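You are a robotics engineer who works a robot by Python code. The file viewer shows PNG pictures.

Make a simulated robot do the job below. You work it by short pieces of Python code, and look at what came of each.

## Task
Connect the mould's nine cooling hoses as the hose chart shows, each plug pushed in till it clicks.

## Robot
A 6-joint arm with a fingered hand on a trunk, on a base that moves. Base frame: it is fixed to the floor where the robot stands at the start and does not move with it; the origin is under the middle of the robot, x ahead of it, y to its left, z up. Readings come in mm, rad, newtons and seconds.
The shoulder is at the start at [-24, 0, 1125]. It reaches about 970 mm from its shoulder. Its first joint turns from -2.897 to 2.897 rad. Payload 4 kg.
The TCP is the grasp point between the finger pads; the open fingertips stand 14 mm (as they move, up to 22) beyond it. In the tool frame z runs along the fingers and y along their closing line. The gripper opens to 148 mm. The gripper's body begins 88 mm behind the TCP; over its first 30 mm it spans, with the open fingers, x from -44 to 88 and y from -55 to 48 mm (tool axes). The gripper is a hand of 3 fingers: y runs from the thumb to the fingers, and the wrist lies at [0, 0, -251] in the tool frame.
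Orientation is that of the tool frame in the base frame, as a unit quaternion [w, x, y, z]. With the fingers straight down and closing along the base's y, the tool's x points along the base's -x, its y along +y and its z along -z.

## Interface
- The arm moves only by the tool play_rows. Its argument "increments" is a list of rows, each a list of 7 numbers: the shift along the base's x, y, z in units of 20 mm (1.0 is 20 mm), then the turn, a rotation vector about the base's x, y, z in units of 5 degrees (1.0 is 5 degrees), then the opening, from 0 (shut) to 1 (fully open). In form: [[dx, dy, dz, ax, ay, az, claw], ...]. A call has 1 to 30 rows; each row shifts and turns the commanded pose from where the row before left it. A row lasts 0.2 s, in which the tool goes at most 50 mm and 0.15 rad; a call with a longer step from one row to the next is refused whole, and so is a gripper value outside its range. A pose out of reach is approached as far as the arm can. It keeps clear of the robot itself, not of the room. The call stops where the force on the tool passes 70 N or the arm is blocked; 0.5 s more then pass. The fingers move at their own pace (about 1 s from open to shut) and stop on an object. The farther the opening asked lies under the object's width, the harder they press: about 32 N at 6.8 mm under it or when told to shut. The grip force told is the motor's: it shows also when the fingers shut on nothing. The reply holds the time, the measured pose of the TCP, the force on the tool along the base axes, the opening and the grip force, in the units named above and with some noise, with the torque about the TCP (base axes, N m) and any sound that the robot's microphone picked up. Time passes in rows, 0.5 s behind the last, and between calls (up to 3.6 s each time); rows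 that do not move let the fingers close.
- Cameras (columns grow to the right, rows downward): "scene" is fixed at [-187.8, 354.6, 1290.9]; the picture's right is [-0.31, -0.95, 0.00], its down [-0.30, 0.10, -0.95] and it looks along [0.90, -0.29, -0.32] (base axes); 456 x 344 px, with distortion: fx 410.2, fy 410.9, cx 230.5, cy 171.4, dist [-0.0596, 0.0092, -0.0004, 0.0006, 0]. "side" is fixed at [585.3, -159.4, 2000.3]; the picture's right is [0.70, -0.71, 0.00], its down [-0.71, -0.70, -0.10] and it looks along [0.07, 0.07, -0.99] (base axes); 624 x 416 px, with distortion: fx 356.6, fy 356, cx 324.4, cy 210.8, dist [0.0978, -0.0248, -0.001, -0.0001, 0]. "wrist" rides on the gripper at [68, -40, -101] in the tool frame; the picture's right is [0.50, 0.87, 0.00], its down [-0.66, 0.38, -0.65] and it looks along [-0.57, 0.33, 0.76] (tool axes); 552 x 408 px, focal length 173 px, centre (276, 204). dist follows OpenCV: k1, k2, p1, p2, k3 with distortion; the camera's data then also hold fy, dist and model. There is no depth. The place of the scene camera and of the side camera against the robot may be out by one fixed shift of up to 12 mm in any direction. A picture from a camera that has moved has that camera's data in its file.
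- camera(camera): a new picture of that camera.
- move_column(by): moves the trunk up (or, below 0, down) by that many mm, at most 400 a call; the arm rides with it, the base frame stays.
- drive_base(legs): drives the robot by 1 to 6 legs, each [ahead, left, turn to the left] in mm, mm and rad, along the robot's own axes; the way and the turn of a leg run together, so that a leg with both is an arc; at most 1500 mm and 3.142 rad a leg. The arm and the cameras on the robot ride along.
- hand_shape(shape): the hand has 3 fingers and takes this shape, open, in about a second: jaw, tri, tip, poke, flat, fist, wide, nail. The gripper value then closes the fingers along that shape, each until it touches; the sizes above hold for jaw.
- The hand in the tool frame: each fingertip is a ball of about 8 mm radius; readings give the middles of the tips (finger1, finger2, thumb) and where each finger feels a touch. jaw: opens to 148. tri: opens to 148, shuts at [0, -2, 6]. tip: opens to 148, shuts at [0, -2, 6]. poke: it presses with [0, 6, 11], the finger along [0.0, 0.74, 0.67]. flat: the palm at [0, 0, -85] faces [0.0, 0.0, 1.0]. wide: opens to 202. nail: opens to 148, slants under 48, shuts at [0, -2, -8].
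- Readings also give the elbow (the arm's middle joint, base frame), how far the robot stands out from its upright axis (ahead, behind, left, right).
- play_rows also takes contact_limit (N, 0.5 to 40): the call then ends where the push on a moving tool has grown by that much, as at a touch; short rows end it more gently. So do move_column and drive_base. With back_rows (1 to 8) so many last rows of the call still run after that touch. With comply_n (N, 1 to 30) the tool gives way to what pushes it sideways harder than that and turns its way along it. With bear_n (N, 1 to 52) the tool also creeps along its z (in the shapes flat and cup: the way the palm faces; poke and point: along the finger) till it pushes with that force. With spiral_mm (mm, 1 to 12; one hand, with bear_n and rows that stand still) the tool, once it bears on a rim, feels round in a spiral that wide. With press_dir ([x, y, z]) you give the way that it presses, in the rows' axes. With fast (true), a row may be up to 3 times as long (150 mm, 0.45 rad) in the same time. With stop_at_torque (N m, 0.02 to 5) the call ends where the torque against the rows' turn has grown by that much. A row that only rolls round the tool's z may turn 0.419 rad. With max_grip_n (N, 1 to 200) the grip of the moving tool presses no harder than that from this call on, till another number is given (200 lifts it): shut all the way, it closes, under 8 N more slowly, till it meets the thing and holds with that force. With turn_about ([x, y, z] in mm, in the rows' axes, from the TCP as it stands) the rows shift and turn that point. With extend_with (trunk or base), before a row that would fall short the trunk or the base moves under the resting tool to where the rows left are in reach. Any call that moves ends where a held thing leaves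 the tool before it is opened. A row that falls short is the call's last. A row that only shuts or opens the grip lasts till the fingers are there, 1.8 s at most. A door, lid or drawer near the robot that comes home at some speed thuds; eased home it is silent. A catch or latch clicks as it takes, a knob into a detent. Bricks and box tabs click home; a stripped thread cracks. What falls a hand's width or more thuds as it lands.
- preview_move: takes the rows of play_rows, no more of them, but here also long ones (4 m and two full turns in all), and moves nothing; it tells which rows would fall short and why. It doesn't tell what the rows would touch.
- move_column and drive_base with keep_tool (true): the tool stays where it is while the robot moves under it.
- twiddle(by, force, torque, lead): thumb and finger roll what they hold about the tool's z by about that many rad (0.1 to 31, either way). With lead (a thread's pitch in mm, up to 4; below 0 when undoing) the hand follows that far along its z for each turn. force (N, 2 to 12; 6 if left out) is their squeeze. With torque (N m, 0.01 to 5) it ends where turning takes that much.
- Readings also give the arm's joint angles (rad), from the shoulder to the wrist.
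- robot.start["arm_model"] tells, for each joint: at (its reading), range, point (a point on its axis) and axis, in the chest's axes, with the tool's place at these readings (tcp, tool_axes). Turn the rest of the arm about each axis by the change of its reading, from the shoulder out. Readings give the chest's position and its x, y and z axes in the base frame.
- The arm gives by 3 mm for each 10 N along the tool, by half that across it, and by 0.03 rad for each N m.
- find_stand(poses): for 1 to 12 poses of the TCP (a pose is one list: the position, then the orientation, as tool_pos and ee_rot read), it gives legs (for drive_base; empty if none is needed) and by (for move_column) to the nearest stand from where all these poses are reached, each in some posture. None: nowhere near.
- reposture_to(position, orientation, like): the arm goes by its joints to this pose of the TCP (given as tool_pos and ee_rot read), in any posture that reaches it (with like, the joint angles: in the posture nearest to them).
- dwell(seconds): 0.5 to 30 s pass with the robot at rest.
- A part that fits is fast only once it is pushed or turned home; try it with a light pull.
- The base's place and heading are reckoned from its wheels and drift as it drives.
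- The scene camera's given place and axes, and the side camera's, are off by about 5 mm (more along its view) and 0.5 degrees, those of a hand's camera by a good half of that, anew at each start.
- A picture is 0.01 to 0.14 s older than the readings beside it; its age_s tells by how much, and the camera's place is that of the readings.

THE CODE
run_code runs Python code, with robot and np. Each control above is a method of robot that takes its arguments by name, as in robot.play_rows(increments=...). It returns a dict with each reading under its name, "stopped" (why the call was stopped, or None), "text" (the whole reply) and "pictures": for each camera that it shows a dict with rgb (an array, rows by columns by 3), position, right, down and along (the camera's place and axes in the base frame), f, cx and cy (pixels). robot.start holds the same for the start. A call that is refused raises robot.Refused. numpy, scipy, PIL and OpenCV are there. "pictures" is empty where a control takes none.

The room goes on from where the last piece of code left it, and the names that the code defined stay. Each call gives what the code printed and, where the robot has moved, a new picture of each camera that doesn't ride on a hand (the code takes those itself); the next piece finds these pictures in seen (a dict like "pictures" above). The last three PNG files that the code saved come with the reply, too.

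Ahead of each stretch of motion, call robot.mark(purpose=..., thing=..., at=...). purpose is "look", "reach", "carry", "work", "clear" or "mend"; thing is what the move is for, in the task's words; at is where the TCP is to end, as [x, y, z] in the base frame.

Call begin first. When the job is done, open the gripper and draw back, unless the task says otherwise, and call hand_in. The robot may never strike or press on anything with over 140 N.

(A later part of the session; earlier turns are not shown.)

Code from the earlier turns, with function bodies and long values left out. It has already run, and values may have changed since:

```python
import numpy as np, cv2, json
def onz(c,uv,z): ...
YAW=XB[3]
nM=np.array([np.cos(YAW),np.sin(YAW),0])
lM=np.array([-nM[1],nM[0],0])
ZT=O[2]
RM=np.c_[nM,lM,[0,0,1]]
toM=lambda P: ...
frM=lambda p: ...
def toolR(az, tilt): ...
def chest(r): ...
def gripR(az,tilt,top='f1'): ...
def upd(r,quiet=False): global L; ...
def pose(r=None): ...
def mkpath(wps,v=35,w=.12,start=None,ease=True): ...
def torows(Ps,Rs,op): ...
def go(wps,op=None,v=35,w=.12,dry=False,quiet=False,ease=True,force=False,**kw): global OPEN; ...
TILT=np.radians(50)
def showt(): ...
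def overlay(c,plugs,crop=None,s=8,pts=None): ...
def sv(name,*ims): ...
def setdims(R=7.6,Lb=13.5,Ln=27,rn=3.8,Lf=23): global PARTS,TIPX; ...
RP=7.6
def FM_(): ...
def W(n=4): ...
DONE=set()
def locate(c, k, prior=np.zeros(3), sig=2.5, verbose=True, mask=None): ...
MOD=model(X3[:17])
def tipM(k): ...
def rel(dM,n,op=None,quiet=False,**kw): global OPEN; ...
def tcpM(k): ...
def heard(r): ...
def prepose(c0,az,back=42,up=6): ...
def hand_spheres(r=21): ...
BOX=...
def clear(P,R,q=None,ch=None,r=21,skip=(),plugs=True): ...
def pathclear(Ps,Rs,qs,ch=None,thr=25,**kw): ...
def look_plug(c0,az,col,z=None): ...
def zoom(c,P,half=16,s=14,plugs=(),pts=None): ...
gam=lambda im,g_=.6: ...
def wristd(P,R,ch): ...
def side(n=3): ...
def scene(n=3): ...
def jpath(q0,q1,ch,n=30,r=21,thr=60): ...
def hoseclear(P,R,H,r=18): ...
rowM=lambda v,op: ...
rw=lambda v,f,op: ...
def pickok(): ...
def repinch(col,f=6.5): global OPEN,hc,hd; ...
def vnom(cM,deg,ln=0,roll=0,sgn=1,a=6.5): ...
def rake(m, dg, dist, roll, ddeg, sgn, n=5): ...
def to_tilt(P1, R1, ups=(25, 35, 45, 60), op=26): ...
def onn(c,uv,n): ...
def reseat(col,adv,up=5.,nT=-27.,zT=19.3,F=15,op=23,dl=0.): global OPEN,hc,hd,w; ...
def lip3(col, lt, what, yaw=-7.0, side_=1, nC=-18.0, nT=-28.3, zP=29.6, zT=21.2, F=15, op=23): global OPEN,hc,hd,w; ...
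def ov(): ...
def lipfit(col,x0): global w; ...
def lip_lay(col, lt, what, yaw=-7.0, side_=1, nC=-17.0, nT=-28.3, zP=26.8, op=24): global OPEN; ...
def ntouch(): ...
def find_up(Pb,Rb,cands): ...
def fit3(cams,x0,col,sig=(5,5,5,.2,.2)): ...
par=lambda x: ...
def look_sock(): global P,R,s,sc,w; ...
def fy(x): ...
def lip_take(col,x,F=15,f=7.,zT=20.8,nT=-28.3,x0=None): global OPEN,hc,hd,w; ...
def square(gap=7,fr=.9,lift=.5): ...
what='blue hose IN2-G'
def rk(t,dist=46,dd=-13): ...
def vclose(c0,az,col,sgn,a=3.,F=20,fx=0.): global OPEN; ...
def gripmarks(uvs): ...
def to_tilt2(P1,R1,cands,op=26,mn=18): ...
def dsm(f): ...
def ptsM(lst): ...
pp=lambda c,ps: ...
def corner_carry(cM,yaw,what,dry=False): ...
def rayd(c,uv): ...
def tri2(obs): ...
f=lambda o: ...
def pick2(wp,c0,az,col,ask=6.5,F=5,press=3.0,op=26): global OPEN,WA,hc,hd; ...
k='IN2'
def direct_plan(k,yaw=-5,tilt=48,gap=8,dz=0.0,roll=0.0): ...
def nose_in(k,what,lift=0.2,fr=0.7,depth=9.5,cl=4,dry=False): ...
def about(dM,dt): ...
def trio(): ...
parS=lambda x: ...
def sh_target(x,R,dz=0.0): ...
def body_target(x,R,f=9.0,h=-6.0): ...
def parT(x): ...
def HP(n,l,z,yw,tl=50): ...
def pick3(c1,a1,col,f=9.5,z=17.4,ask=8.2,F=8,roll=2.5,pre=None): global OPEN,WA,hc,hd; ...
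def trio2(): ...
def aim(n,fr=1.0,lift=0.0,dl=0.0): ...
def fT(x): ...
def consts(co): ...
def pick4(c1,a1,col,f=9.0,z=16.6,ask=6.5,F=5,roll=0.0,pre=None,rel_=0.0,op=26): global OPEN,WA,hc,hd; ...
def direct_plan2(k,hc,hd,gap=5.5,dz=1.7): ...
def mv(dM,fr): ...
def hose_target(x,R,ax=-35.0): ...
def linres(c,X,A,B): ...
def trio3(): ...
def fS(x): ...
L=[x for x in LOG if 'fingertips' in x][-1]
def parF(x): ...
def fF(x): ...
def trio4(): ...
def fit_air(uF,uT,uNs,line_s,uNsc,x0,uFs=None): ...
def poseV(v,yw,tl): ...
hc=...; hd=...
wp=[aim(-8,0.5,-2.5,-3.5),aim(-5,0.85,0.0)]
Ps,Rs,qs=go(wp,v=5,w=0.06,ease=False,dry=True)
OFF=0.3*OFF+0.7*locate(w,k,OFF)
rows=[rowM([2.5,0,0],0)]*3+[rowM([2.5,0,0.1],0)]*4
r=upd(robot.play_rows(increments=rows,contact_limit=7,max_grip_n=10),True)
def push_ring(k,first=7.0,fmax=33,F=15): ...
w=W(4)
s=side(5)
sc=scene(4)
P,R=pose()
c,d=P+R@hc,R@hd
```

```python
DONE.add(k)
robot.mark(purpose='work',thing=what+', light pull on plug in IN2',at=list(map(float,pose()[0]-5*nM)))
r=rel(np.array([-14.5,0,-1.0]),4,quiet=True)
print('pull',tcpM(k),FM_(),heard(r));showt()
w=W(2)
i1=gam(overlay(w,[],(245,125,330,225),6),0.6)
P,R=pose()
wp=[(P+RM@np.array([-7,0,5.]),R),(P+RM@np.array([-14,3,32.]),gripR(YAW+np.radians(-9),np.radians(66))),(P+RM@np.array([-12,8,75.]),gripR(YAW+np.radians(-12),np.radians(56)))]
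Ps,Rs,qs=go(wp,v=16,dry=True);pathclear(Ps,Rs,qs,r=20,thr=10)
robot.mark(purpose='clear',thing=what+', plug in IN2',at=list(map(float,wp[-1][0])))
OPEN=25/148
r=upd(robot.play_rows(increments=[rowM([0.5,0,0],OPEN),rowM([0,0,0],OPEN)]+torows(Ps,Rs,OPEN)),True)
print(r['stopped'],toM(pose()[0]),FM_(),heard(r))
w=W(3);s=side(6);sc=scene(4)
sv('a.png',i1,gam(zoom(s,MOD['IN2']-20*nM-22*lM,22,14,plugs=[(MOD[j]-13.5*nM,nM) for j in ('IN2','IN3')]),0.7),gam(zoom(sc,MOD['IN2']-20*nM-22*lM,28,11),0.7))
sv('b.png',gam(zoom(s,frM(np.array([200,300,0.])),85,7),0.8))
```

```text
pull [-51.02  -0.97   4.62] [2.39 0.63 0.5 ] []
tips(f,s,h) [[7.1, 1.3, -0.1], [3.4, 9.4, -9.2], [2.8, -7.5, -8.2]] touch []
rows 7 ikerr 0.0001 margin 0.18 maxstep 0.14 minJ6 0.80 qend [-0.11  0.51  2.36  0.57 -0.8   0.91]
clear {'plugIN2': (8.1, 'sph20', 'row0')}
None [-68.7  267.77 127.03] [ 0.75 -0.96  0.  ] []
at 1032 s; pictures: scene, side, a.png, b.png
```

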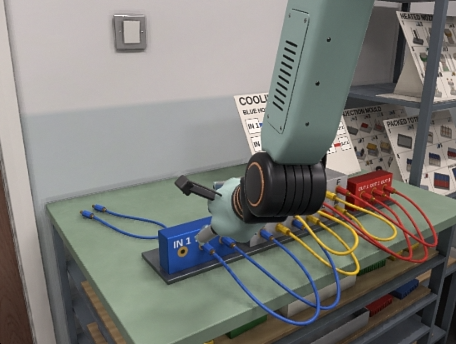

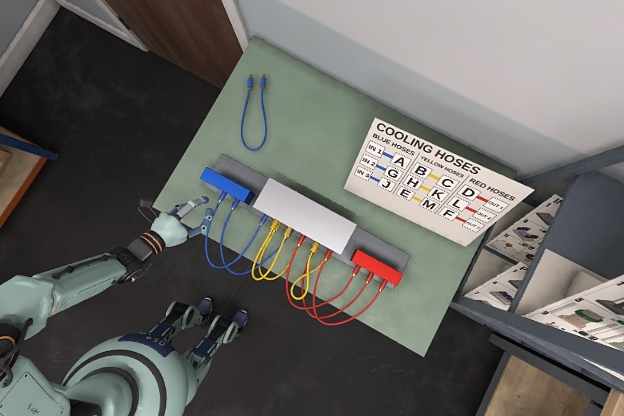

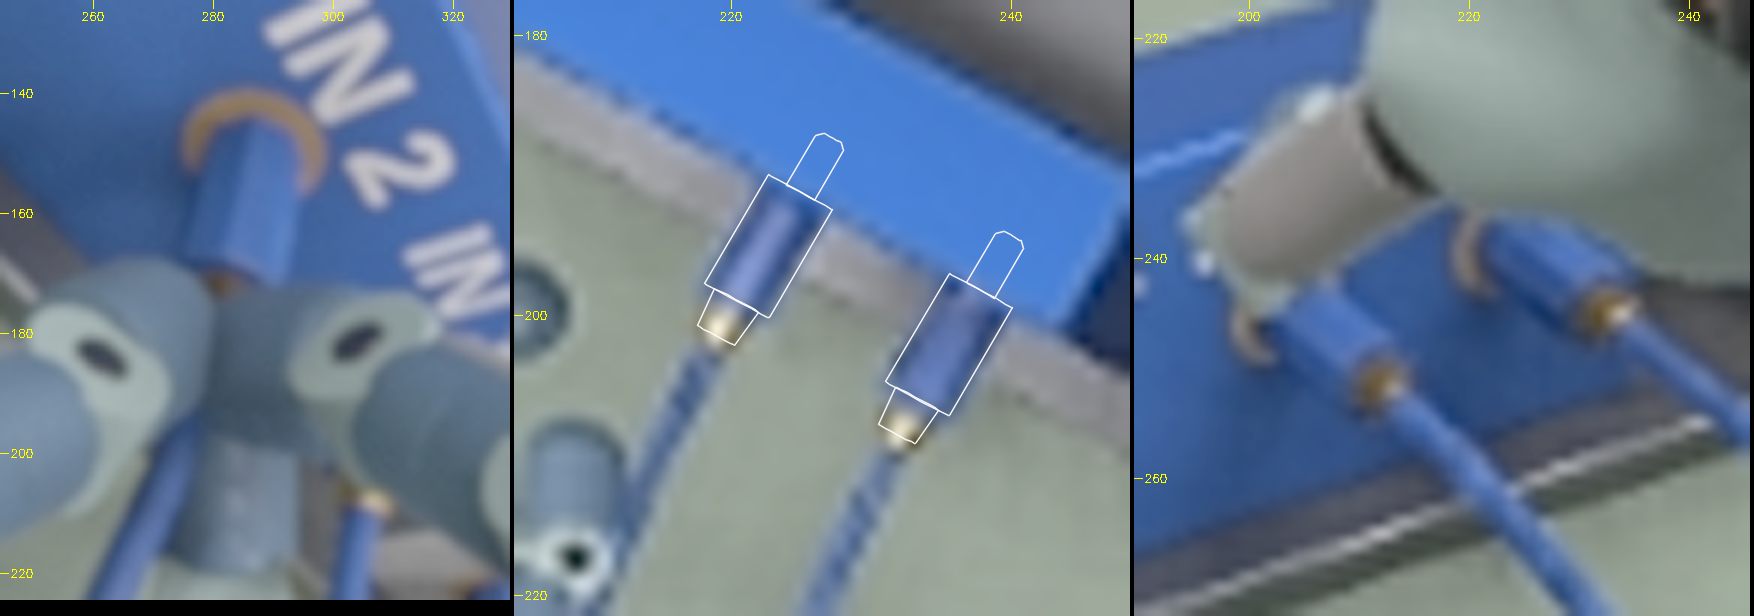

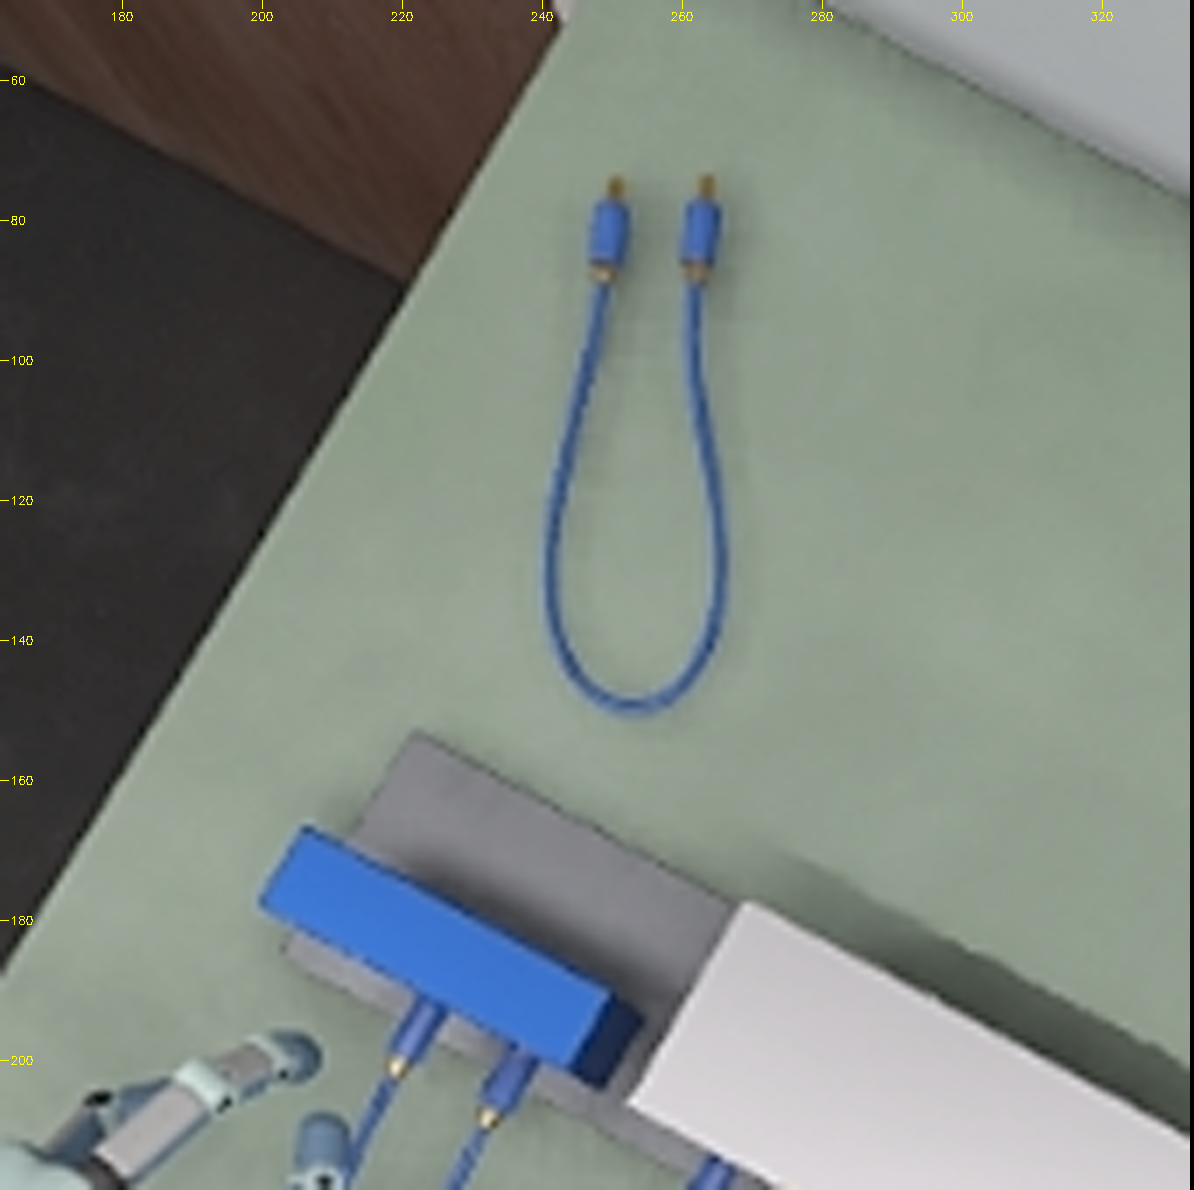

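```python
import inspect
what='blue hose IN1-A'
for f_ in [go,torows,rowM,rel,pathclear,clear,hoseclear,HP,gripR,rake,FM_,showt,W,side,scene,sv,ov]:
    print('-----',f_.__name__); 
    try: dsm(f_)
    except Exception as e: print('ERR',e)
```

```text
n rows call1 30 call3 get_iter for_iter:to L7 =>i 
51: upd robot .play_rows () 'increments' rows, i i 30 + binary_slice map1 kw dict_merge call1 quiet call2 =>r 
52: r 'stopped' [] to_bool pop_jump_if_true:to L6 jump_backward:to L5 
53: print 'STOPPED' r 'stopped' [] call2 pop_top pop_top 
54: r return_value 
50: end_for pop_top 
54: r return_value
----- torows

33: 
34: len Ps call1 1 - =>n np .isscalar op call1 to_bool pop_jump_if_false:to L1 np .full n, op call2 jump_forward:to L2 op =>ops 
35: range n call1 get_iter i swap list0 swap get_iter for_iter:to L4 =>i list map float np .r_ Ps, i 1 + [] Ps, i [] - 20 / lg Rs, i 1 + [] Rs, i [] .T @ call1 np .radians 5 call1 / ops, i [] tuple3 [] call2 call1 list_append jump_backward:to L3 end_for pop_top swap =>i return_value swap pop_top swap =>i reraise
----- <lambda>

1: np .r_ RM np .array v float call2 @ 20 / 0 0 0 op tuple5 [] get_iter x swap list0 swap get_iter for_iter:to L2 =>x float x call1 list_append jump_backward:to L1 end_for pop_top swap =>x return_value swap pop_top swap =>x reraise
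----- rel

2: 
4: op pop_jump_if_none:to L1 op =>OPEN 
5: RM np .array dM float call2 @ n / 20 / =>d 
6: upd robot .play_rows () 'increments' float d 0 [] call1 float d 1 [] call1 float d 2 [] call1 0 0 0 float OPEN call1 list7 list1 n * map1 kw dict_merge call1 quiet call2 return_value
----- pathclear

35: 
36: map0 =>best 
37: enumerate zip Ps, Rs qs call3 call1 get_iter for_iter:to L5 unpack_sequence =>i unpack_sequence =>p, r_ =>q 
38: clear p, r_ q, ch tuple4 map0 kw dict_merge call1 .items call0 get_iter for_iter:to L4 unpack_sequence =>k unpack_sequence =>d, j 
39: d, best .get k (1000000000.0,) call2 0 [] bool(<) pop_jump_if_true:to L3 jump_backward:to L2 round float d call1 1 call2 'sph%d' j % 'row%d' i % tuple3 best, k => jump_backward:to L2 
38: end_for pop_top jump_backward:to L1 
37: end_for pop_top 
40: print 'clear' best .items call0 get_iter k v swap map0 swap get_iter for_iter:to L8 unpack_sequence =>k, v v 0 [] thr bool(<) pop_jump_if_true:to L7 jump_backward:to L6 k, v map_add jump_backward:to L6 end_for pop_top swap =>v =>k call2 pop_top best return_value swap pop_top swap =>v =>k reraise
----- clear

16: 
17: hand_spheres r call1 =>s, P s None None slice2 None 3 slice2 tuple2 [] R .T @ + O - RM @ =>C_, s None None slice2 3 tuple2 [] =>rad list range len s call1 call1 call1 =>idx 
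18: q pop_jump_if_none:to L6 
19: fk q, ch copy to_bool pop_jump_if_true:to L1 pop_top chest L call1 True call3 unpack_sequence pop_top =>_, ax =>pt, P 251 R None None slice2 2 tuple2 [] * - =>Wr 
20: np .array np .linspace 0.15 1 7 call3 get_iter t swap list0 swap get_iter for_iter:to L3 =>t, Wr pt 2 [] Wr - t * + list_append jump_backward:to L2 end_for pop_top swap =>t (0.3, 0.6) get_iter t swap list0 swap get_iter for_iter:to L5 =>t, pt 1 [] pt 2 [] pt 1 [] - t * + list_append jump_backward:to L4 end_for pop_top swap =>t + call1 =>ex 
21: np .vstack C_ ex O - RM @ list2 call1 =>C_ np .r_ rad np .full len ex call1 62 call2 tuple2 [] =>rad 
22: map0 =>out 
23: BOX .items call0 get_iter for_iter:to L10 unpack_sequence =>k unpack_sequence =>lo =>hi 
24: k skip contains_op pop_jump_if_false:to L8 jump_backward:to L7 
25: np .linalg .norm np .maximum np .maximum lo C_ - C_ hi - call2 0 call2 1 ('axis',) call2 rad - =>d 
26: k 'table' bool(==) pop_jump_if_false:to L9 d list0 (0, 10, 20) list_extend copy copy [] 9 += swap swap => 
27: d .min call0 int d .argmin call0 call1 tuple2 out k => jump_backward:to L7 
23: end_for pop_top 
28: CHP 1 [] CHP 0 [] - =>u CHP 2 [] CHP 0 [] - =>v np .clip np .linalg .lstsq np .c_ u v tuple2 [] C_ CHP 0 [] - .T None ('rcond',) call3 0 [] 0 1 call3 .T =>ab 
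29: np .linalg .norm C_ CHP 0 [] - ab np .array u v list2 call1 @ - 1 ('axis',) call2 rad - =>d d .min call0 int d .argmin call0 call1 tuple2 out 'chart' => 
30: plugs to_bool pop_jump_if_false:to L14 
31: DONE get_iter for_iter:to L13 =>k 
32: k skip contains_op pop_jump_if_false:to L12 jump_backward:to L11 
33: toM MOD k [] call1 =>m np .clip C_ None None slice2 0 tuple2 [] -36 0 call3 =>t np .linalg .norm C_ np .c_ t np .full len t call1 m 1 [] call2 np .full len t call1 m 2 [] call2 tuple3 [] - 1 ('axis',) call2 rad - 7.7 - =>d d .min call0 int d .argmin call0 call1 tuple2 out 'plug' k + => jump_backward:to L11 
31: end_for pop_top 
34: out return_value swap pop_top 
20: swap =>t reraise swap pop_top swap =>t reraise
----- hoseclear

6: 
7: hand_spheres r call1 =>s_, P s_ None None slice2 None 3 slice2 tuple2 [] R .T @ + O - RM @ =>C_ np .linalg .norm C_ None None slice2 None tuple2 [] H None [] - 2 ('axis',) call2 s_ None None slice2 3 4 slice2 tuple2 [] - 3.3 - =>d np .unravel_index d .argmin call0 d .shape call2 =>i round d .min call0 1 call2 int i 0 [] call1 H, i 1 [] [] tuple3 return_value
----- HP

5: frM np .array n, l z list3 float call2 call1 gripR YAW np .radians yw call1 + np .radians tl call1 call2 tuple2 return_value
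----- gripR

46: 
47: toolR az, tilt call2 =>R 
48: top 'th' bool(==) pop_jump_if_false:to L1 R return_value R RG @ return_value
----- rake
make_cell:m make_cell:dist make_cell:u 
2: 
4: go vnom m 0 [] m 1 [] 20 list3 dg 0 roll, sgn call5 list1 14 True ('v', 'quiet') call3 pop_top 
5: 8 abs np .sin np .radians roll call1 call1 call1 19 * + 1.5 + =>zc 
6: dirv YAW np .radians dg, ddeg 2 / + 90 + call1 + call1 RM @ =>u u np .sign u 0 [] unary_negative call1 * =>u dist m u tuple3 <code object <lambda> at 0x7f82112d3ab0, file "code283", line 6> make_function set_function_attribute:closure =>at 
7: vnom at 0 zc call2 dg 0 roll, sgn call5 vnom at 0.5 zc 9.5 + 2 / call2 dg, ddeg 2 / + 0 roll 2 / sgn call5 vnom at 1 9.5 call2 dg, ddeg + 0 0 sgn call5 list3 =>wp 
8: wp get_iter for_iter:to L2 =>p print round wristd list0 p list_extend chest L call1 list_append call6 call0 call1 ' ' ('end',) call2 pop_top jump_backward:to L1 end_for pop_top 
9: go wp 5 0.03 False 6 True ('v', 'w', 'ease', 'contact_limit', 'quiet') call6 =>r print r 'stopped' [] toM pose call0 0 [] call1 .round 1 call1 FM_ call0 .round 1 call1 L .get 'touch' call1 call4 pop_top 
10: frM at 1 RP call2 call1 YAW np .radians dg, ddeg + call1 + tuple2 return_value
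----- FM_

6: np .array L .get 'mean force' L 'wrist_force' [] call2 call1 RM @ return_value
----- showt

4: 
5: print 'tips(f,s,h)' L 'fingertips' [] get_iter t swap list0 swap get_iter for_iter:to L2 =>t gco t call1 .round 1 call1 .tolist call0 list_append jump_backward:to L1 end_for pop_top swap =>t 'touch' L .get 'touch' list0 call2 get_iter t swap list0 swap get_iter for_iter:to L6 =>t, t pop_jump_if_none:to L4 isinstance t str call2 to_bool pop_jump_if_true:to L4 gco t call1 .round 1 call1 .tolist call0 jump_forward:to L5 None list_append jump_backward:to L3 end_for pop_top swap =>t call4 pop_top return_const:None swap pop_top swap =>t reraise swap pop_top swap =>t reraise
----- W

3: 
4: pose call0 unpack_sequence =>P, R avg 'wrist' n call2 =>p mkcam p 'rgb' [] P, R call3 =>c, p 'position' [] P - R PC0 @ - c 'dP' => c return_value
----- side

7: xcam adj avg 'side' n call2 DSD call2 call1 return_value
----- scene

8: xcam adj avg 'scene' n call2 DSC call2 call1 return_value
----- sv

57: 
58: max <code object <genexpr> at 0x7f8211789ac0, file "code19", line 58> make_function ims get_iter call0 call1 =>h Image .fromarray np .hstack ims get_iter i swap list0 swap get_iter for_iter:to L2 =>i np .pad i 0 h, i .shape 0 [] - tuple2 (0, 4) (0, 0) tuple3 call2 list_append jump_backward:to L1 end_for pop_top swap =>i call1 call1 .save name call1 pop_top return_const:None swap pop_top swap =>i reraise
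----- ov

4: 
5: pose call0 unpack_sequence =>P, R P, R hc @ + OFF - R hd @ tuple2 list1 =>pl 
6: sv 'b.png' gam overlay w P, R hc @ + R hd @ tuple2 list1 (250, 140, 330, 222) 7 proj w MOD k [] OFF + 11.2 E * + call2 call5 0.55 call2 gam zoom sc MOD k [] 24 nM * - 12 24 pl ('plugs',) call5 0.6 call2 gam zoom s MOD k [] 30 nM * - 12 24 pl ('plugs',) call5 0.7 call2 call4 pop_top return_const:None
at 1032 s; pictures: none, as the robot has not moved
```

```python
s=side(); sc=scene(); w=W()
from PIL import Image
def up2(im,k_): return np.array(Image.fromarray(im).resize((int(im.shape[1]*k_),int(im.shape[0]*k_)),Image.LANCZOS))
Image.fromarray(up2(gam(s['rgb']),2.5)).save('a_side.png')
Image.fromarray(up2(gam(sc['rgb']),2.5)).save('a_scene.png')
Image.fromarray(up2(gam(w['rgb']),2)).save('a_w.png')
print(L.keys())
print(toM(pose()[0]))
```

```text
dict_keys(['stopped', 'text', 'time', 'tool_pos', 'ee_rot', 'wrist_force', 'moment', 'grip_width', 'gripper_force', 'shape', 'fingertips', 'joint angles', 'elbow', "joints allow a turn about the tool's z of", 'trunk travel left (down, up)', 'robot x, y, heading', 'stands out', 'chest position', 'chest axes', 'stops so far', 'pictures'])
[-68.7  267.77 127.03]
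at 1032 s; pictures: a_side.png, a_scene.png, a_w.png
```

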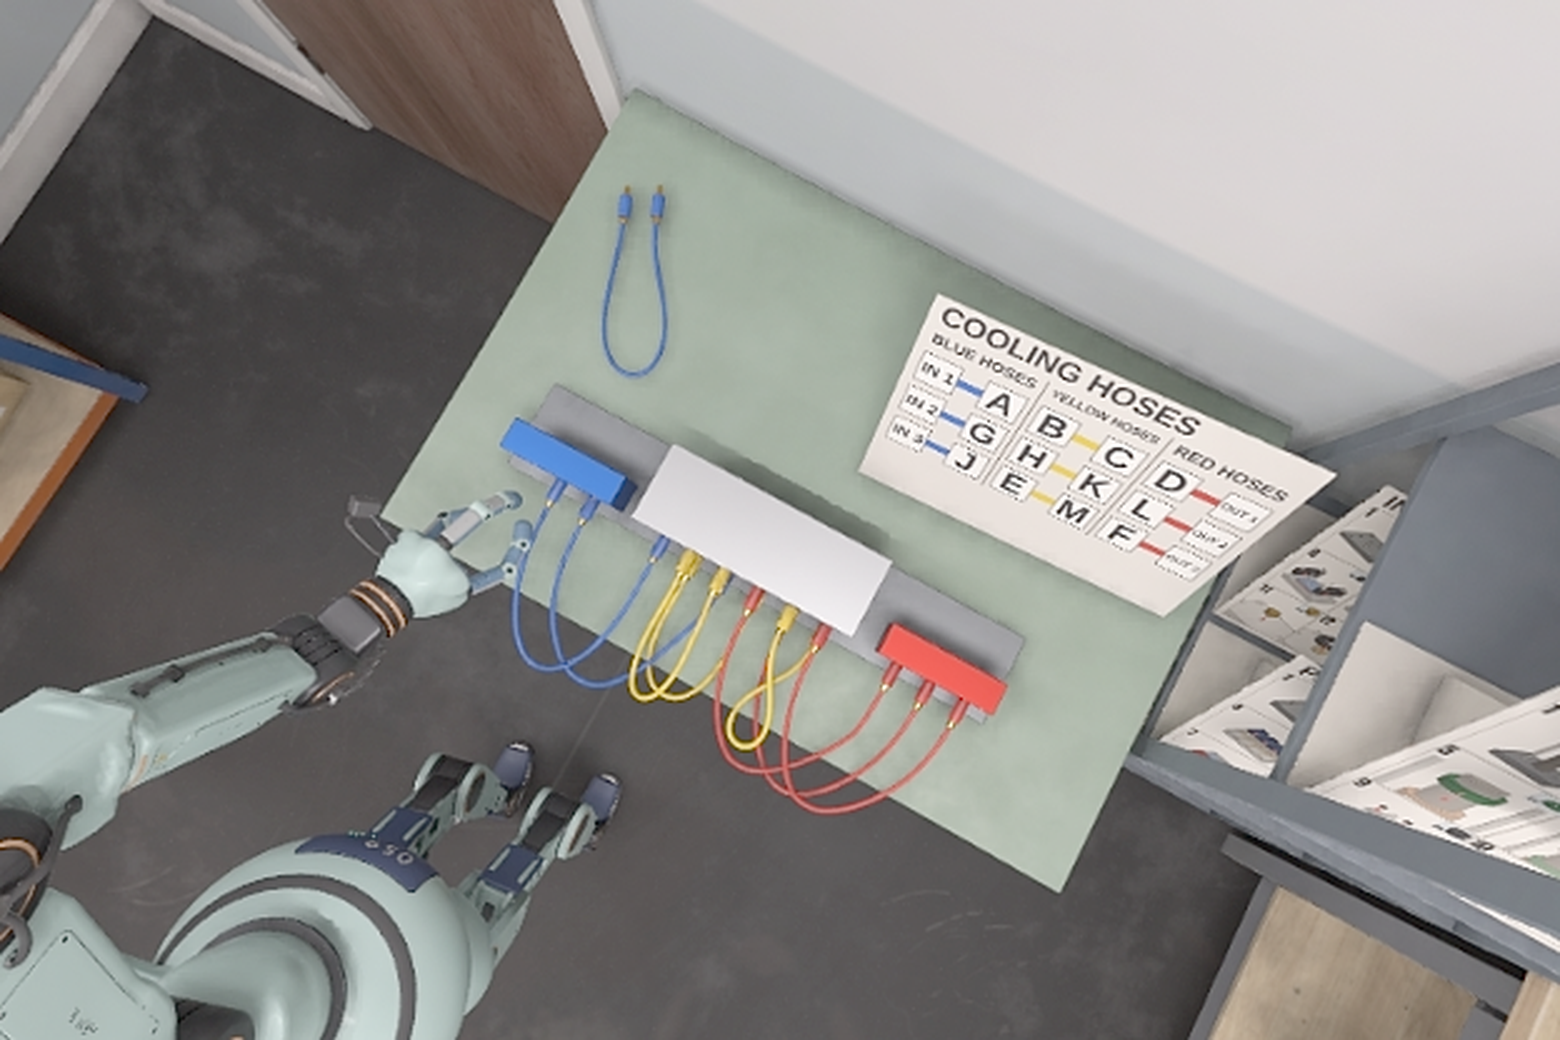

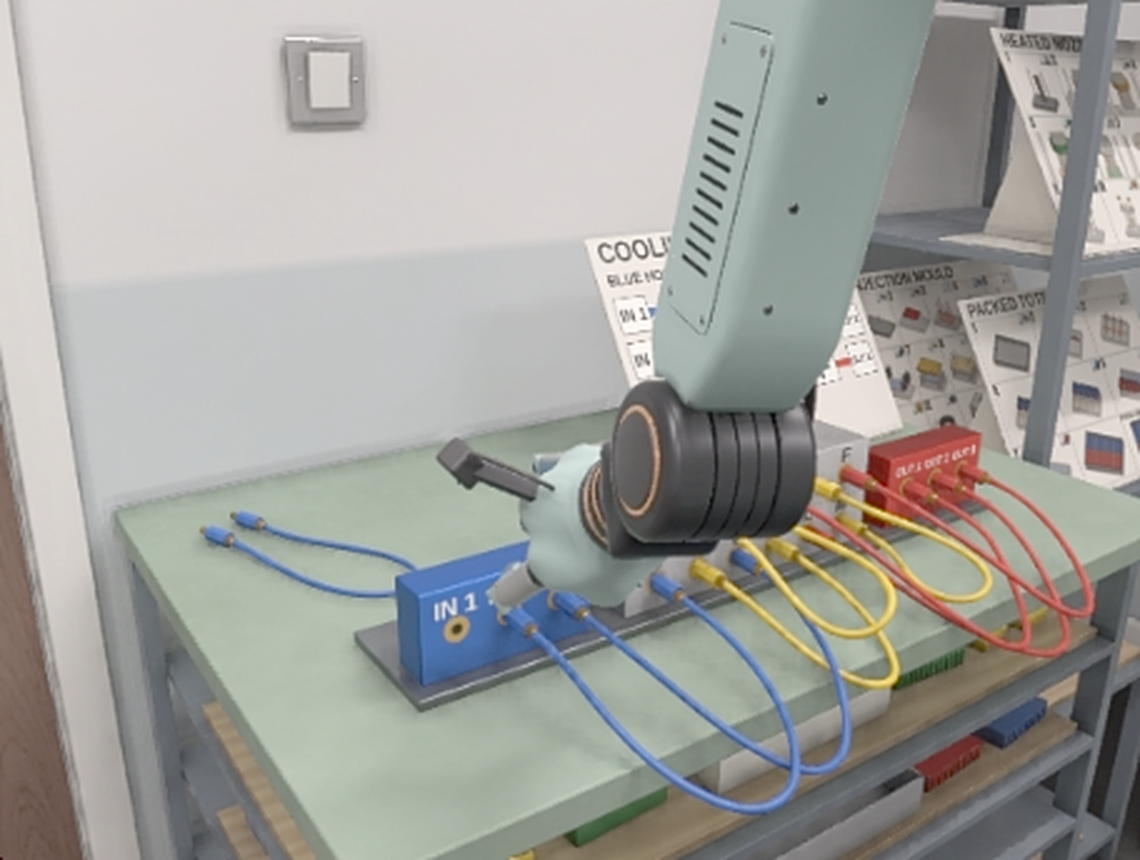

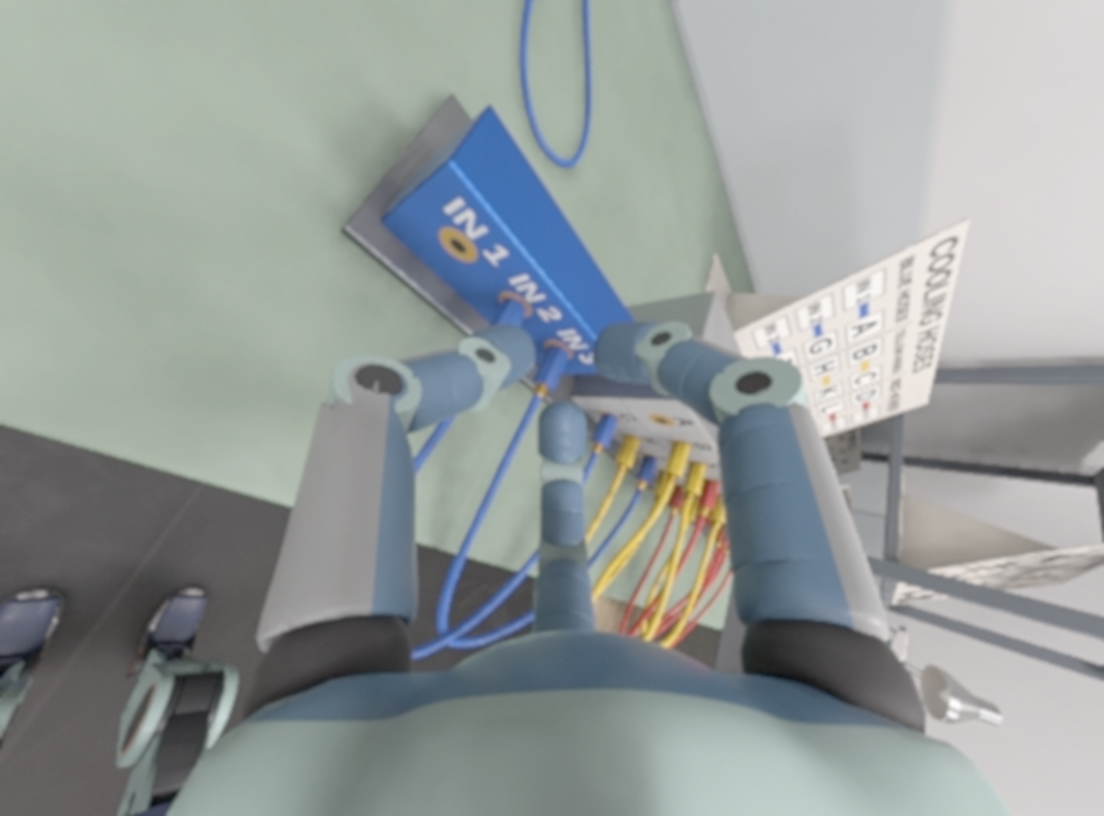

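```python
for f_ in [go,mkpath,jpath,toolR,hand_spheres,wristd]:
    print('-----',f_.__name__); 
    try: dsm(f_)
    except Exception as e: print('ERR',e)
print(BOX)
print(L['joint angles'], L['trunk travel left (down, up)'], toM(np.array(L['chest position'])))
```

```text
----- go

43: 
45: mkpath wps, v w, ease ('ease',) call4 unpack_sequence =>Ps, Rs chk Ps, Rs dry copy to_bool pop_jump_if_true:to L1 pop_top quiet to_bool unary_not ('verbose',) call3 unpack_sequence =>ok, qs 
46: dry to_bool pop_jump_if_false:to L2 Ps, Rs qs tuple3 return_value 
47: ok to_bool pop_jump_if_true:to L3 force to_bool pop_jump_if_true:to L3 Exception 'path not ok' call1 raise_varargs 
48: op pop_jump_if_none:to L4 op =>OPEN 
49: torows Ps, Rs OPEN call3 =>rows 
50: range 0 len rows call1 30 call3 get_iter for_iter:to L7 =>i 
51: upd robot .play_rows () 'increments' rows, i i 30 + binary_slice map1 kw dict_merge call1 quiet call2 =>r 
52: r 'stopped' [] to_bool pop_jump_if_true:to L6 jump_backward:to L5 
53: print 'STOPPED' r 'stopped' [] call2 pop_top pop_top 
54: r return_value 
50: end_for pop_top 
54: r return_value
----- mkpath
make_cell:Ps make_cell:t 
17: 
18: start copy to_bool pop_jump_if_true:to L1 pop_top pose call0 unpack_sequence =>P0, R0 
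19: np .array P0 list1 wps get_iter p _ swap list0 swap get_iter for_iter:to L3 unpack_sequence =>p, _ np .array p float call2 list_append jump_backward:to L2 end_for pop_top swap =>_ =>p + call1 =>Ps R0 list1 =>Rs 
20: wps get_iter for_iter:to L7 unpack_sequence =>_, r Rs .append r pop_jump_if_not_none:to L5 Rs -1 [] jump_forward:to L6 r call1 pop_top jump_backward:to L4 end_for pop_top 
21: range len wps call1 call1 get_iter i swap list0 swap get_iter for_iter:to L9 =>i max np .linalg .norm Ps i 1 + [] Ps i [] - call1 v / np .linalg .norm lg Rs, i 1 + [] Rs, i [] .T @ call1 call1 w / 0.001 call3 list_append jump_backward:to L8 end_for pop_top =>d =>i 
22: np .r_ 0 np .cumsum d call1 tuple2 [] =>t 
23: len wps call1 1 bool(>) pop_jump_if_false:to L10 PchipInterpolator t Ps call2 jump_forward:to L11 Ps t tuple2 <code object <lambda> at 0x7f8211d6e9c0, file "code8", line 23> make_function set_function_attribute:closure =>f 
24: Slerp t Rot .from_matrix Rs call1 call2 =>sl 
25: np .linspace 0 t -1 [] 600 call3 =>ss, f ss call1 =>pp sl ss call1 =>rr 
26: np .maximum np .linalg .norm np .diff pp 0 ('axis',) call2 1 ('axis',) call2 v / rr 1 None binary_slice rr None -1 binary_slice .inv call0 * .magnitude call0 w / call2 1e-09 + =>dd 
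27: np .r_ 0 np .cumsum dd call1 tuple2 [] =>cum cum -1 [] =>tot 
28: max 1 int np .ceil tot ease to_bool pop_jump_if_false:to L12 tot 1.5 bool(>) pop_jump_if_false:to L12 1.6 jump_forward:to L13 0 + call1 call1 call2 =>n 
29: np .ones n call1 =>wt 
30: ease to_bool pop_jump_if_false:to L14 n 4 bool(>=) pop_jump_if_false:to L14 0.4 copy wt 0 => wt -1 => 0.8 copy wt 1 => wt -2 => 
31: np .interp np .r_ 0 np .cumsum wt call1 tuple2 [] wt .sum call0 / tot * cum ss call3 =>s np .clip s 0 t -1 [] call3 =>s 
32: f s call1 sl s call1 .as_matrix call0 tuple2 return_value swap pop_top 
19: swap =>_ =>p reraise swap pop_top 
21: swap =>i reraise
----- jpath

2: 
3: np .array np .linspace 0 1 n call3 get_iter t swap list0 swap get_iter for_iter:to L2 =>t, q0 q1, q0 - t * + list_append jump_backward:to L1 end_for pop_top swap =>t call1 =>qs, qs get_iter q swap list0 swap get_iter for_iter:to L4 =>q fk q, ch call2 None 2 binary_slice list_append jump_backward:to L3 end_for pop_top =>PR =>q 
4: np .array PR get_iter p _ swap list0 swap get_iter for_iter:to L6 unpack_sequence =>p, _ p list_append jump_backward:to L5 end_for pop_top swap =>_ =>p call1 =>Ps, PR get_iter _ r_ swap list0 swap get_iter for_iter:to L8 unpack_sequence =>_, r_ r_ list_append jump_backward:to L7 end_for pop_top =>Rs =>_ =>r_ 
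5: Ps 0 [] Ps -1 [] =>b =>a b a - np .linalg .norm b a - call1 / =>u np .clip Ps, a - u @ 0 np .linalg .norm b a - call1 call3 =>t np .linalg .norm Ps, a - np .outer t u call2 - 1 ('axis',) call2 .max call0 =>dev 
6: print 'dev %.0f sink %.0f' dev min a 2 [] b 2 [] call2 Ps None None slice2 2 tuple2 [] .min call0 - tuple2 % ' ' ('end',) call2 pop_top pathclear Ps, Rs qs, ch thr, r ('thr', 'r') call6 return_value swap pop_top 
3: swap =>t reraise swap pop_top swap =>q reraise swap pop_top 
4: swap =>_ =>p reraise swap pop_top swap =>r_ =>_ reraise
----- toolR

10: 
12: np .array np .cos az call1 np .sin az call1 0 list3 call1 =>d np .array list0 (0, 0, 1.0) list_extend call1 =>u 
13: np .sin tilt call1 d * np .cos tilt call1 u * - =>z np .cos tilt call1 d * np .sin tilt call1 u * + unary_negative =>y np .cross y, z call2 =>x 
14: np .c_ x, y z tuple3 [] return_value
----- hand_spheres

2: 
3: list0 =>s 
4: (30, 150, 270) get_iter for_iter:to L6 =>a 
5: np .array np .cos np .radians a call1 call1 np .sin np .radians a call1 call1 0 list3 call1 =>e 
6: r 6 8.0 tuple3 r 16 + -8 10 tuple3 max 50 r 20 + call2 -40 11 tuple3 (34, -85, 13) list4 =>pts 
7: zip pts None -1 binary_slice pts 1 None binary_slice call2 get_iter for_iter:to L5 unpack_sequence unpack_sequence =>r0, z0 =>q0 unpack_sequence =>r1, z1 =>q1 
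8: np .linspace 0 1 4 call3 None -1 binary_slice get_iter for_iter:to L4 =>t, s .append np .r_ e, r0 t, r1 r0 - * + * EZ z0, t z1, z0 - * + * + q0, t q1, q0 - * + tuple2 [] call1 pop_top jump_backward:to L3 end_for pop_top jump_backward:to L2 
7: end_for pop_top 
9: s .append np .r_ e 30 * EZ -104 * + 21 tuple2 [] call1 pop_top jump_backward:to L1 
4: end_for pop_top 
10: ((-120, 40), (-150, 38), (-180, 40), (-215, 48), (-251, 58)) get_iter for_iter:to L8 unpack_sequence =>z, q s .append 0 0 z, q list4 call1 pop_top jump_backward:to L7 end_for pop_top 
11: s list0 (74, -43, -110, 19) list_extend list0 (55, -32, -122, 12) list_extend list2 += =>s 
12: np .array s float call2 return_value
----- wristd

2: 
3: P 251 R None None slice2 2 tuple2 [] * - =>W_ np .linalg .norm ch 1 [] .T W_, ch 0 [] - @ list0 (30, 0, 0) list_extend - call1 return_value
{'mould': ([0, -145, 0], [98, 145, 112.5]), 'blue': ([0, 181, 0], [38, 332, 82.5]), 'red': ([-2, -332, 0], [38, -181, 82.5]), 'plate': ([-16, -342, 0], [105, 342, 7.5]), 'table': ([-150, -512, -860], [500, 446, 0]), 'wall': ([515, -2000, -860], [600, 2000, 1500]), 'shelf': ([25, -1200, -860], [520, -525, 1200]), 'bench': ([-1000, -1500, -860], [10, -640, 100])}
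[-0.115, 0.515, 0.0, 2.36, 0.559, -0.817, 0.913] [-315.0, 2.0] [-633.17  212.72  308.53]
at 1032 s; pictures: none, as the robot has not moved
```

```python
for f_ in [pick4,prepose,look_plug,direct_plan2,aim,push_ring,hose_target,parS]:
    print('-----',f_.__name__); 
    try: dsm(f_)
    except Exception as e: print('ERR',e)
```

```text
----- pick4

1: 
3: dirv a1 call1 =>d, a1 np .radians rel_ call1 + =>ah rv dirv ah call1 np .radians roll call1 * call1 gripR ah TILT call2 @ =>Rg 
4: np .array c1 call1 f, d * - =>Pg ZT z + Pg 2 => 
5: go pre copy to_bool pop_jump_if_true:to L1 pop_top list0 Pg 7 UP * + Rg tuple2 Pg 3.5 UP * + Rg tuple2 Pg, Rg tuple2 list3 + op 148 / pre to_bool pop_jump_if_false:to L2 9 jump_forward:to L3 4 True ('op', 'v', 'quiet') call4 =>r 
6: pose call0 unpack_sequence =>P =>R print 'down' P Pg - RM @ .round 1 call1 FM_ call0 .round 1 call1 call3 pop_top showt call0 pop_top 
7: Pg P - RM @ =>e 0 e None 2 => FM_ call0 2 [] 8 bool(<) pop_jump_if_false:to L4 np .clip e 2 [] 0.3 + -2.5 0.0 call3 jump_forward:to L5 0 e 2 => 
8: ask 148 / =>OPEN 
9: e 2 [] -0.7 bool(<) pop_jump_if_false:to L6 rowM e op 148 / call2 list1 jump_forward:to L7 list0 rowM list0 (0, 0, -0.4) list_extend OPEN call2 list1 + rowM list0 (0, 0, 0) list_extend OPEN call2 list1 3 * + =>rows 
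10: upd robot .play_rows rows F ('increments', 'max_grip_n') call2 True call2 =>r print 'grip' r 'gripper_force' [] r 'grip_width' [] FM_ call0 .round 1 call1 r 'stopped' [] 'tcp z %.1f' toM pose call0 0 [] call1 2 [] % call6 pop_top showt call0 pop_top 
11: W 4 call1 =>WA 
12: inhand WA 'rgb' [] col, f 0 -10.5 0 0 tuple5 0.02 ('x0', 'sp') call4 unpack_sequence =>hc =>hd =>im 
13: im return_value
----- prepose

12: 
13: graspP c0, az call2 unpack_sequence =>Pg, Rg Pg, back Rg None None slice2 2 tuple2 [] * - up UP * + Rg tuple2 return_value
----- look_plug

2: 
3: W call0 =>w fit_table w, c0 az, col z FO ('z', 'mask') call6 unpack_sequence =>c, a =>e 
4: print 'wrist fit M' toM c call1 'dir %.1f' np .degrees wrapq a YAW - call1 call1 % 'moved' c, c0 - RM @ .round 1 call1 'err %.3f' e % 'dP' w 'dP' [] RM @ call8 pop_top 
5: c, a overlay w, c dirv a call1 tuple2 list1 6 ('s',) call3 w tuple4 return_value
----- direct_plan2
make_cell:R make_cell:R2 
8: 
9: pose call0 unpack_sequence =>P =>R 
10: gripR YAW np .radians 48 call1 call2 =>R2 rv np .cross R2 hd @ nM call2 call1 R2 @ =>R2 rv np .cross R2 hd @ nM call2 call1 R2 @ =>R2 
11: MOD k [] OFF + gap nM * - dz UP * + R2 hc TIPX hd * + @ - =>P2 
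12: P2, P - RM @ =>d 
13: R R2 tuple2 <code object <lambda> at 0x7f82112d3750, file "code433", line 13> make_function set_function_attribute:closure =>Rf 
14: P RM np .array list0 (0, 0, 6.0) list_extend call1 @ + Rf 0.02 call1 tuple2 P RM np .array d 0 [] 0.15 * d 1 [] 0.45 * d 2 [] 0.62 * list3 call1 @ + Rf 0.52 call1 tuple2 P2 RM np .array -9 d 1 [] unary_negative 0.05 * -1.0 list3 call1 @ + Rf 0.97 call1 tuple2 P2 R2 tuple2 list4 return_value
----- aim

3: 
4: pose call0 unpack_sequence =>P, R np .cross R hd @ nM call2 =>a_ rv a_, fr * call1 R @ =>R1 
5: MOD k [] OFF + lift UP * + dl lM * + n nM * + R1 hc TIPX hd * + @ - R1 tuple2 return_value
----- push_ring

1: 
2: np .array first 0 0.0 list3 call1 =>d False =>snap 
3: range 6 call1 get_iter for_iter:to L8 =>i 
4: rel d max 2 int np .ceil np .linalg .norm d call1 3 / call1 call1 call2 True F ('quiet', 'max_grip_n') call4 =>r FM_ call0 =>F_ 
5: print i 'tip' tipM k call1 .round 1 call1 'F' F_ .round 1 call1 'grip' r 'gripper_force' [] r 'grip_width' [] heard r call1 r 'stopped' [] copy to_bool pop_jump_if_true:to L2 pop_top '' call10 pop_top showt call0 pop_top 
6: heard r call1 to_bool pop_jump_if_false:to L3 True =>snap pop_top 
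9: snap return_value 
7: r 'stopped' [] to_bool pop_jump_if_true:to L4 F_ 0 [] fmax unary_negative bool(<) pop_jump_if_true:to L4 tipM k call1 0 [] 24 bool(>) pop_jump_if_false:to L5 pop_top 
9: snap return_value 
8: np .array F_ 0 [] fmax unary_negative 9 + bool(>) pop_jump_if_false:to L6 5 jump_forward:to L7 2.5 np .clip 0.3 F_ 1 [] * -1.5 1.5 call3 np .clip 0.3 F_ 2 [] * -1.5 1.5 call3 list3 call1 =>d jump_backward:to L1 
3: end_for pop_top 
9: snap return_value
----- hose_target

1: 
2: parS x call1 unpack_sequence =>c, d c, ax d * + R 2 GF * 6 GH * - @ - return_value
----- <lambda>

1: MOD k [] OFF + dirv YAW x 1 [] + x 2 [] call2 x 0 [] TIPX - * + dirv YAW x 1 [] + x 2 [] call2 tuple2 return_value
at 1032 s; pictures: none, as the robot has not moved
```

```python
print(np.degrees(TILT), TIPX, RP, OPEN*148); showt()
def bluepts(c,box,z=2.2,thr=35):
    im=c['rgb'].astype(float); b=im[...,2]-0.5*(im[...,0]+im[...,1])
    x0,y0,x1,y1=box; out=[]
    for v in range(y0,y1):
        for u in range(x0,x1):
            if b[v,u]>thr: out.append(np.r_[toM(onz(c,(u,v),ZT+z)),b[v,u]])
    return np.array(out)
ps=bluepts(s,(232,70,275,153),thr=25); pw=bluepts(w,(255,0,305,86),thr=45)
print(len(ps),len(pw))
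import cv2
def plotM(sets,rng=(-320,420,150,470),S=2.2,name='p.png',lines=()):
    n0,n1,l0,l1=rng; H=int((n1-n0)*S); Wd=int((l1-l0)*S); im=np.full((H,Wd,3),255,np.uint8)
    px=lambda n,l:(int((l1-l)*S),int((n1-n)*S))
    for n in range(int(np.ceil(n0/50))*50,n1,50): cv2.line(im,px(n,l0),px(n,l1),(225,225,225),1); cv2.putText(im,str(n),px(n,l1),0,0.4,(0,0,0))
    for l in range(int(np.ceil(l0/50))*50,l1,50): cv2.line(im,px(n0,l),px(n1,l),(225,225,225),1); cv2.putText(im,str(l),px(n0+3,l),0,0.4,(0,0,0))
    for b in ('mould','blue','plate','table'):
        lo,hi=BOX[b]; cv2.rectangle(im,px(lo[0],lo[1]),px(hi[0],hi[1]),(90,90,90),1)
    for P_,col in sets:
        for p in P_: cv2.circle(im,px(p[0],p[1]),1,col,-1)
    for P_,col in lines:
        for a,b in zip(P_[:-1],P_[1:]): cv2.line(im,px(a[0],a[1]),px(b[0],b[1]),col,1)
    Image.fromarray(im).save(name)
wp=[HP(-20,290,140,-22,53),HP(70,290,125,-38,50),HP(140,268,60,-48,47),HP(151,259,20,-50,46),
    HP(136,300,19,-52,46),HP(127,350,19,-56,46),HP(100,385,19,-62,46),HP(40,393,19,-68,46),HP(-160,393,19,-75,46),HP(-200,392,9,-75,46),HP(-280,388,3,-75,46)]
Ps,Rs,qs=go(wp,v=22,w=0.08,dry=True)
pathclear(Ps,Rs,qs,r=22,thr=30)
for p,r_,q in list(zip(Ps,Rs,qs))[::3]: print(toM(p).round(0),np.round(q,2),round(wristd(p,r_,chest(L))))
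plotM([(ps,(255,0,0)),(pw,(0,0,255))],lines=[(np.array([toM(p) for p in Ps]),(0,160,0))],S=1.6)
```

```text
50.0 27.5 7.6 25.0
tips(f,s,h) [[18.3, 0.8, 12.5], [-1.5, 17.9, -12.1], [-1.5, -18.2, -11.6]] touch []
423 577
rows 39 ikerr 0.0001 margin 0.21 maxstep 0.21 minJ6 0.66 qend [-0.72  0.87  1.98  2.31 -1.    0.84]
clear {'blue': (9.0, 'sph19', 'row16'), 'plate': (-7.4, 'sph11', 'row18'), 'table': (-1.4, 'sph21', 'row33')}
[-69. 268. 127.] [-0.12  0.52  2.36  0.56 -0.82  0.91] 345
[-28. 288. 140.] [-0.19  0.53  2.14  1.   -0.68  0.62] 412
[ 36. 295. 134.] [-0.2   0.67  1.8   1.49 -0.68  0.25] 507
[ 96. 282. 111.] [-0.17  0.86  1.46  1.82 -0.75 -0.02] 588
[138. 269.  64.] [-0.13  1.07  1.13  2.01 -0.83 -0.18] 649
[144. 275.  19.] [-0.14  1.21  0.96  2.08 -0.88 -0.2 ] 674
[130. 339.  19.] [-0.24  1.29  0.78  2.17 -1.05 -0.2 ] 695
[ 92. 387.  19.] [-0.33  1.35  0.66  2.25 -1.25 -0.13] 706
[ 27. 394.  19.] [-0.39  1.2   0.98  2.26 -1.23  0.1 ] 671
[-38. 396.  19.] [-0.44  1.08  1.27  2.26 -1.18  0.29] 625
[-103.  395.   19.] [-0.5   0.99  1.5   2.27 -1.14  0.45] 579
[-169.  393.   18.] [-0.57  0.92  1.69  2.29 -1.1   0.6 ] 535
[-232.  391.    5.] [-0.65  0.89  1.86  2.3  -1.04  0.74] 492
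[-280.  388.    3.] [-0.72  0.87  1.98  2.31 -1.    0.84] 461
at 1032 s; pictures: p.png
```

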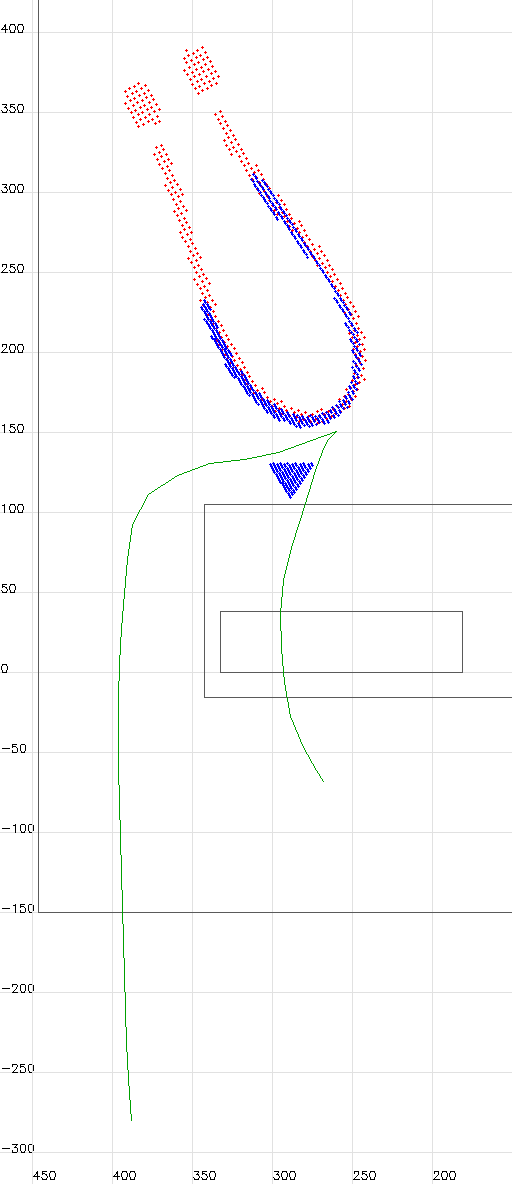

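```python
wa=[HP(-15,283,142,-22,53),HP(75,283,130,-36,48),HP(148,266,75,-46,45),HP(161,262,32,-48,44)]
wb=[HP(161,262,18.6,-48,44),HP(157,310,18.6,-45,44),HP(154,355,18.6,-45,44),HP(130,388,18.6,-50,44),HP(70,397,18.6,-60,44),HP(-40,396,18.6,-70,44),HP(-150,394,18.6,-76,44),HP(-178,393,18,-77,44),HP(-205,392,7,-78,44),HP(-275,388,1,-78,44)]
Ps,Rs,qs=go(wa+wb,v=12,w=0.05,dry=True)
pathclear(Ps,Rs,qs,r=21,thr=30)
for p,r_,q in list(zip(Ps,Rs,qs))[::4]: print(toM(p).round(0),np.round(q,2),round(wristd(p,r_,chest(L))),{k_:round(v_[0]) for k_,v_ in clear(p,r_,q).items() if v_[0]<20})
rows=torows(*go(wa+wb,v=45,w=0.14,dry=True)[:2],OPEN); print(len(rows))
print(robot.preview_move(increments=rows[:30])['text'][:600])
```

```text
rows 73 ikerr 0.0001 margin 0.21 maxstep 0.11 minJ6 0.63 qend [-0.69  0.86  1.96  2.35 -0.98  0.82]
clear {'blue': (23.0, 'sph19', 'row29'), 'plate': (1.6, 'sph14', 'row33'), 'table': (-0.4, 'sph21', 'row63')}
[-69. 268. 127.] [-0.12  0.52  2.36  0.56 -0.82  0.91] 345 {}
[-35. 279. 140.] [-0.16  0.52  2.2   0.88 -0.69  0.7 ] 396 {}
[ 12. 285. 141.] [-0.18  0.59  1.96  1.28 -0.63  0.39] 466 {}
[ 59. 285. 134.] [-0.17  0.71  1.7   1.63 -0.65  0.1 ] 533 {}
[103. 277. 118.] [-0.14  0.84  1.44  1.88 -0.7  -0.12] 591 {}
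[139. 269.  88.] [-0.12  1.    1.19  2.03 -0.77 -0.26] 640 {}
[159. 263.  46.] [-0.1   1.15  0.97  2.12 -0.82 -0.33] 672 {}
[159. 281.  19.] [-0.13  1.22  0.92  2.12 -0.82 -0.31] 679 {'plate': 3, 'table': 0}
[157. 328.  19.] [-0.19  1.25  0.85  2.15 -0.87 -0.33] 687 {'plate': 2, 'table': 0}
[145. 374.  19.] [-0.26  1.31  0.72  2.21 -0.99 -0.33] 701 {'plate': 15, 'table': 0}
[104. 393.  19.] [-0.32  1.28  0.8   2.22 -1.09 -0.18] 693 {'table': 0}
[ 57. 398.  19.] [-0.36  1.21  0.95  2.24 -1.14 -0.01] 675 {'table': 0}
[ 10. 398.  19.] [-0.4   1.13  1.14  2.25 -1.14  0.14] 647 {'table': 0}
[-38. 396.  19.] [-0.43  1.06  1.3   2.27 -1.14  0.27] 620 {'table': 0}
[-85. 395.  19.] [-0.47  1.    1.45  2.28 -1.12  0.39] 589 {'table': 0}
[-133.  394.   19.] [-0.52  0.94  1.59  2.31 -1.1   0.5 ] 559 {'table': 0}
[-180.  393.   18.] [-0.57  0.9   1.72  2.33 -1.08  0.61] 528 {'table': 1}
[-225.  391.    4.] [-0.62  0.89  1.83  2.34 -1.03  0.71] 500 {}
[-270.  388.    1.] [-0.68  0.86  1.94  2.35 -0.98  0.81] 469 {}
rows 21 ikerr 0.0002 margin 0.21 maxstep 0.35 minJ6 0.63 qend [-0.69  0.86  1.96  2.35 -0.98  0.82]
21
every row is in reach
fingertips at the last pose, as now bent (base frame): [[198.0, 210.0, 872.0], [172.0, 222.0, 850.0], [203.0, 239.0, 850.0]]
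at 1032 s; pictures: scene, side
```

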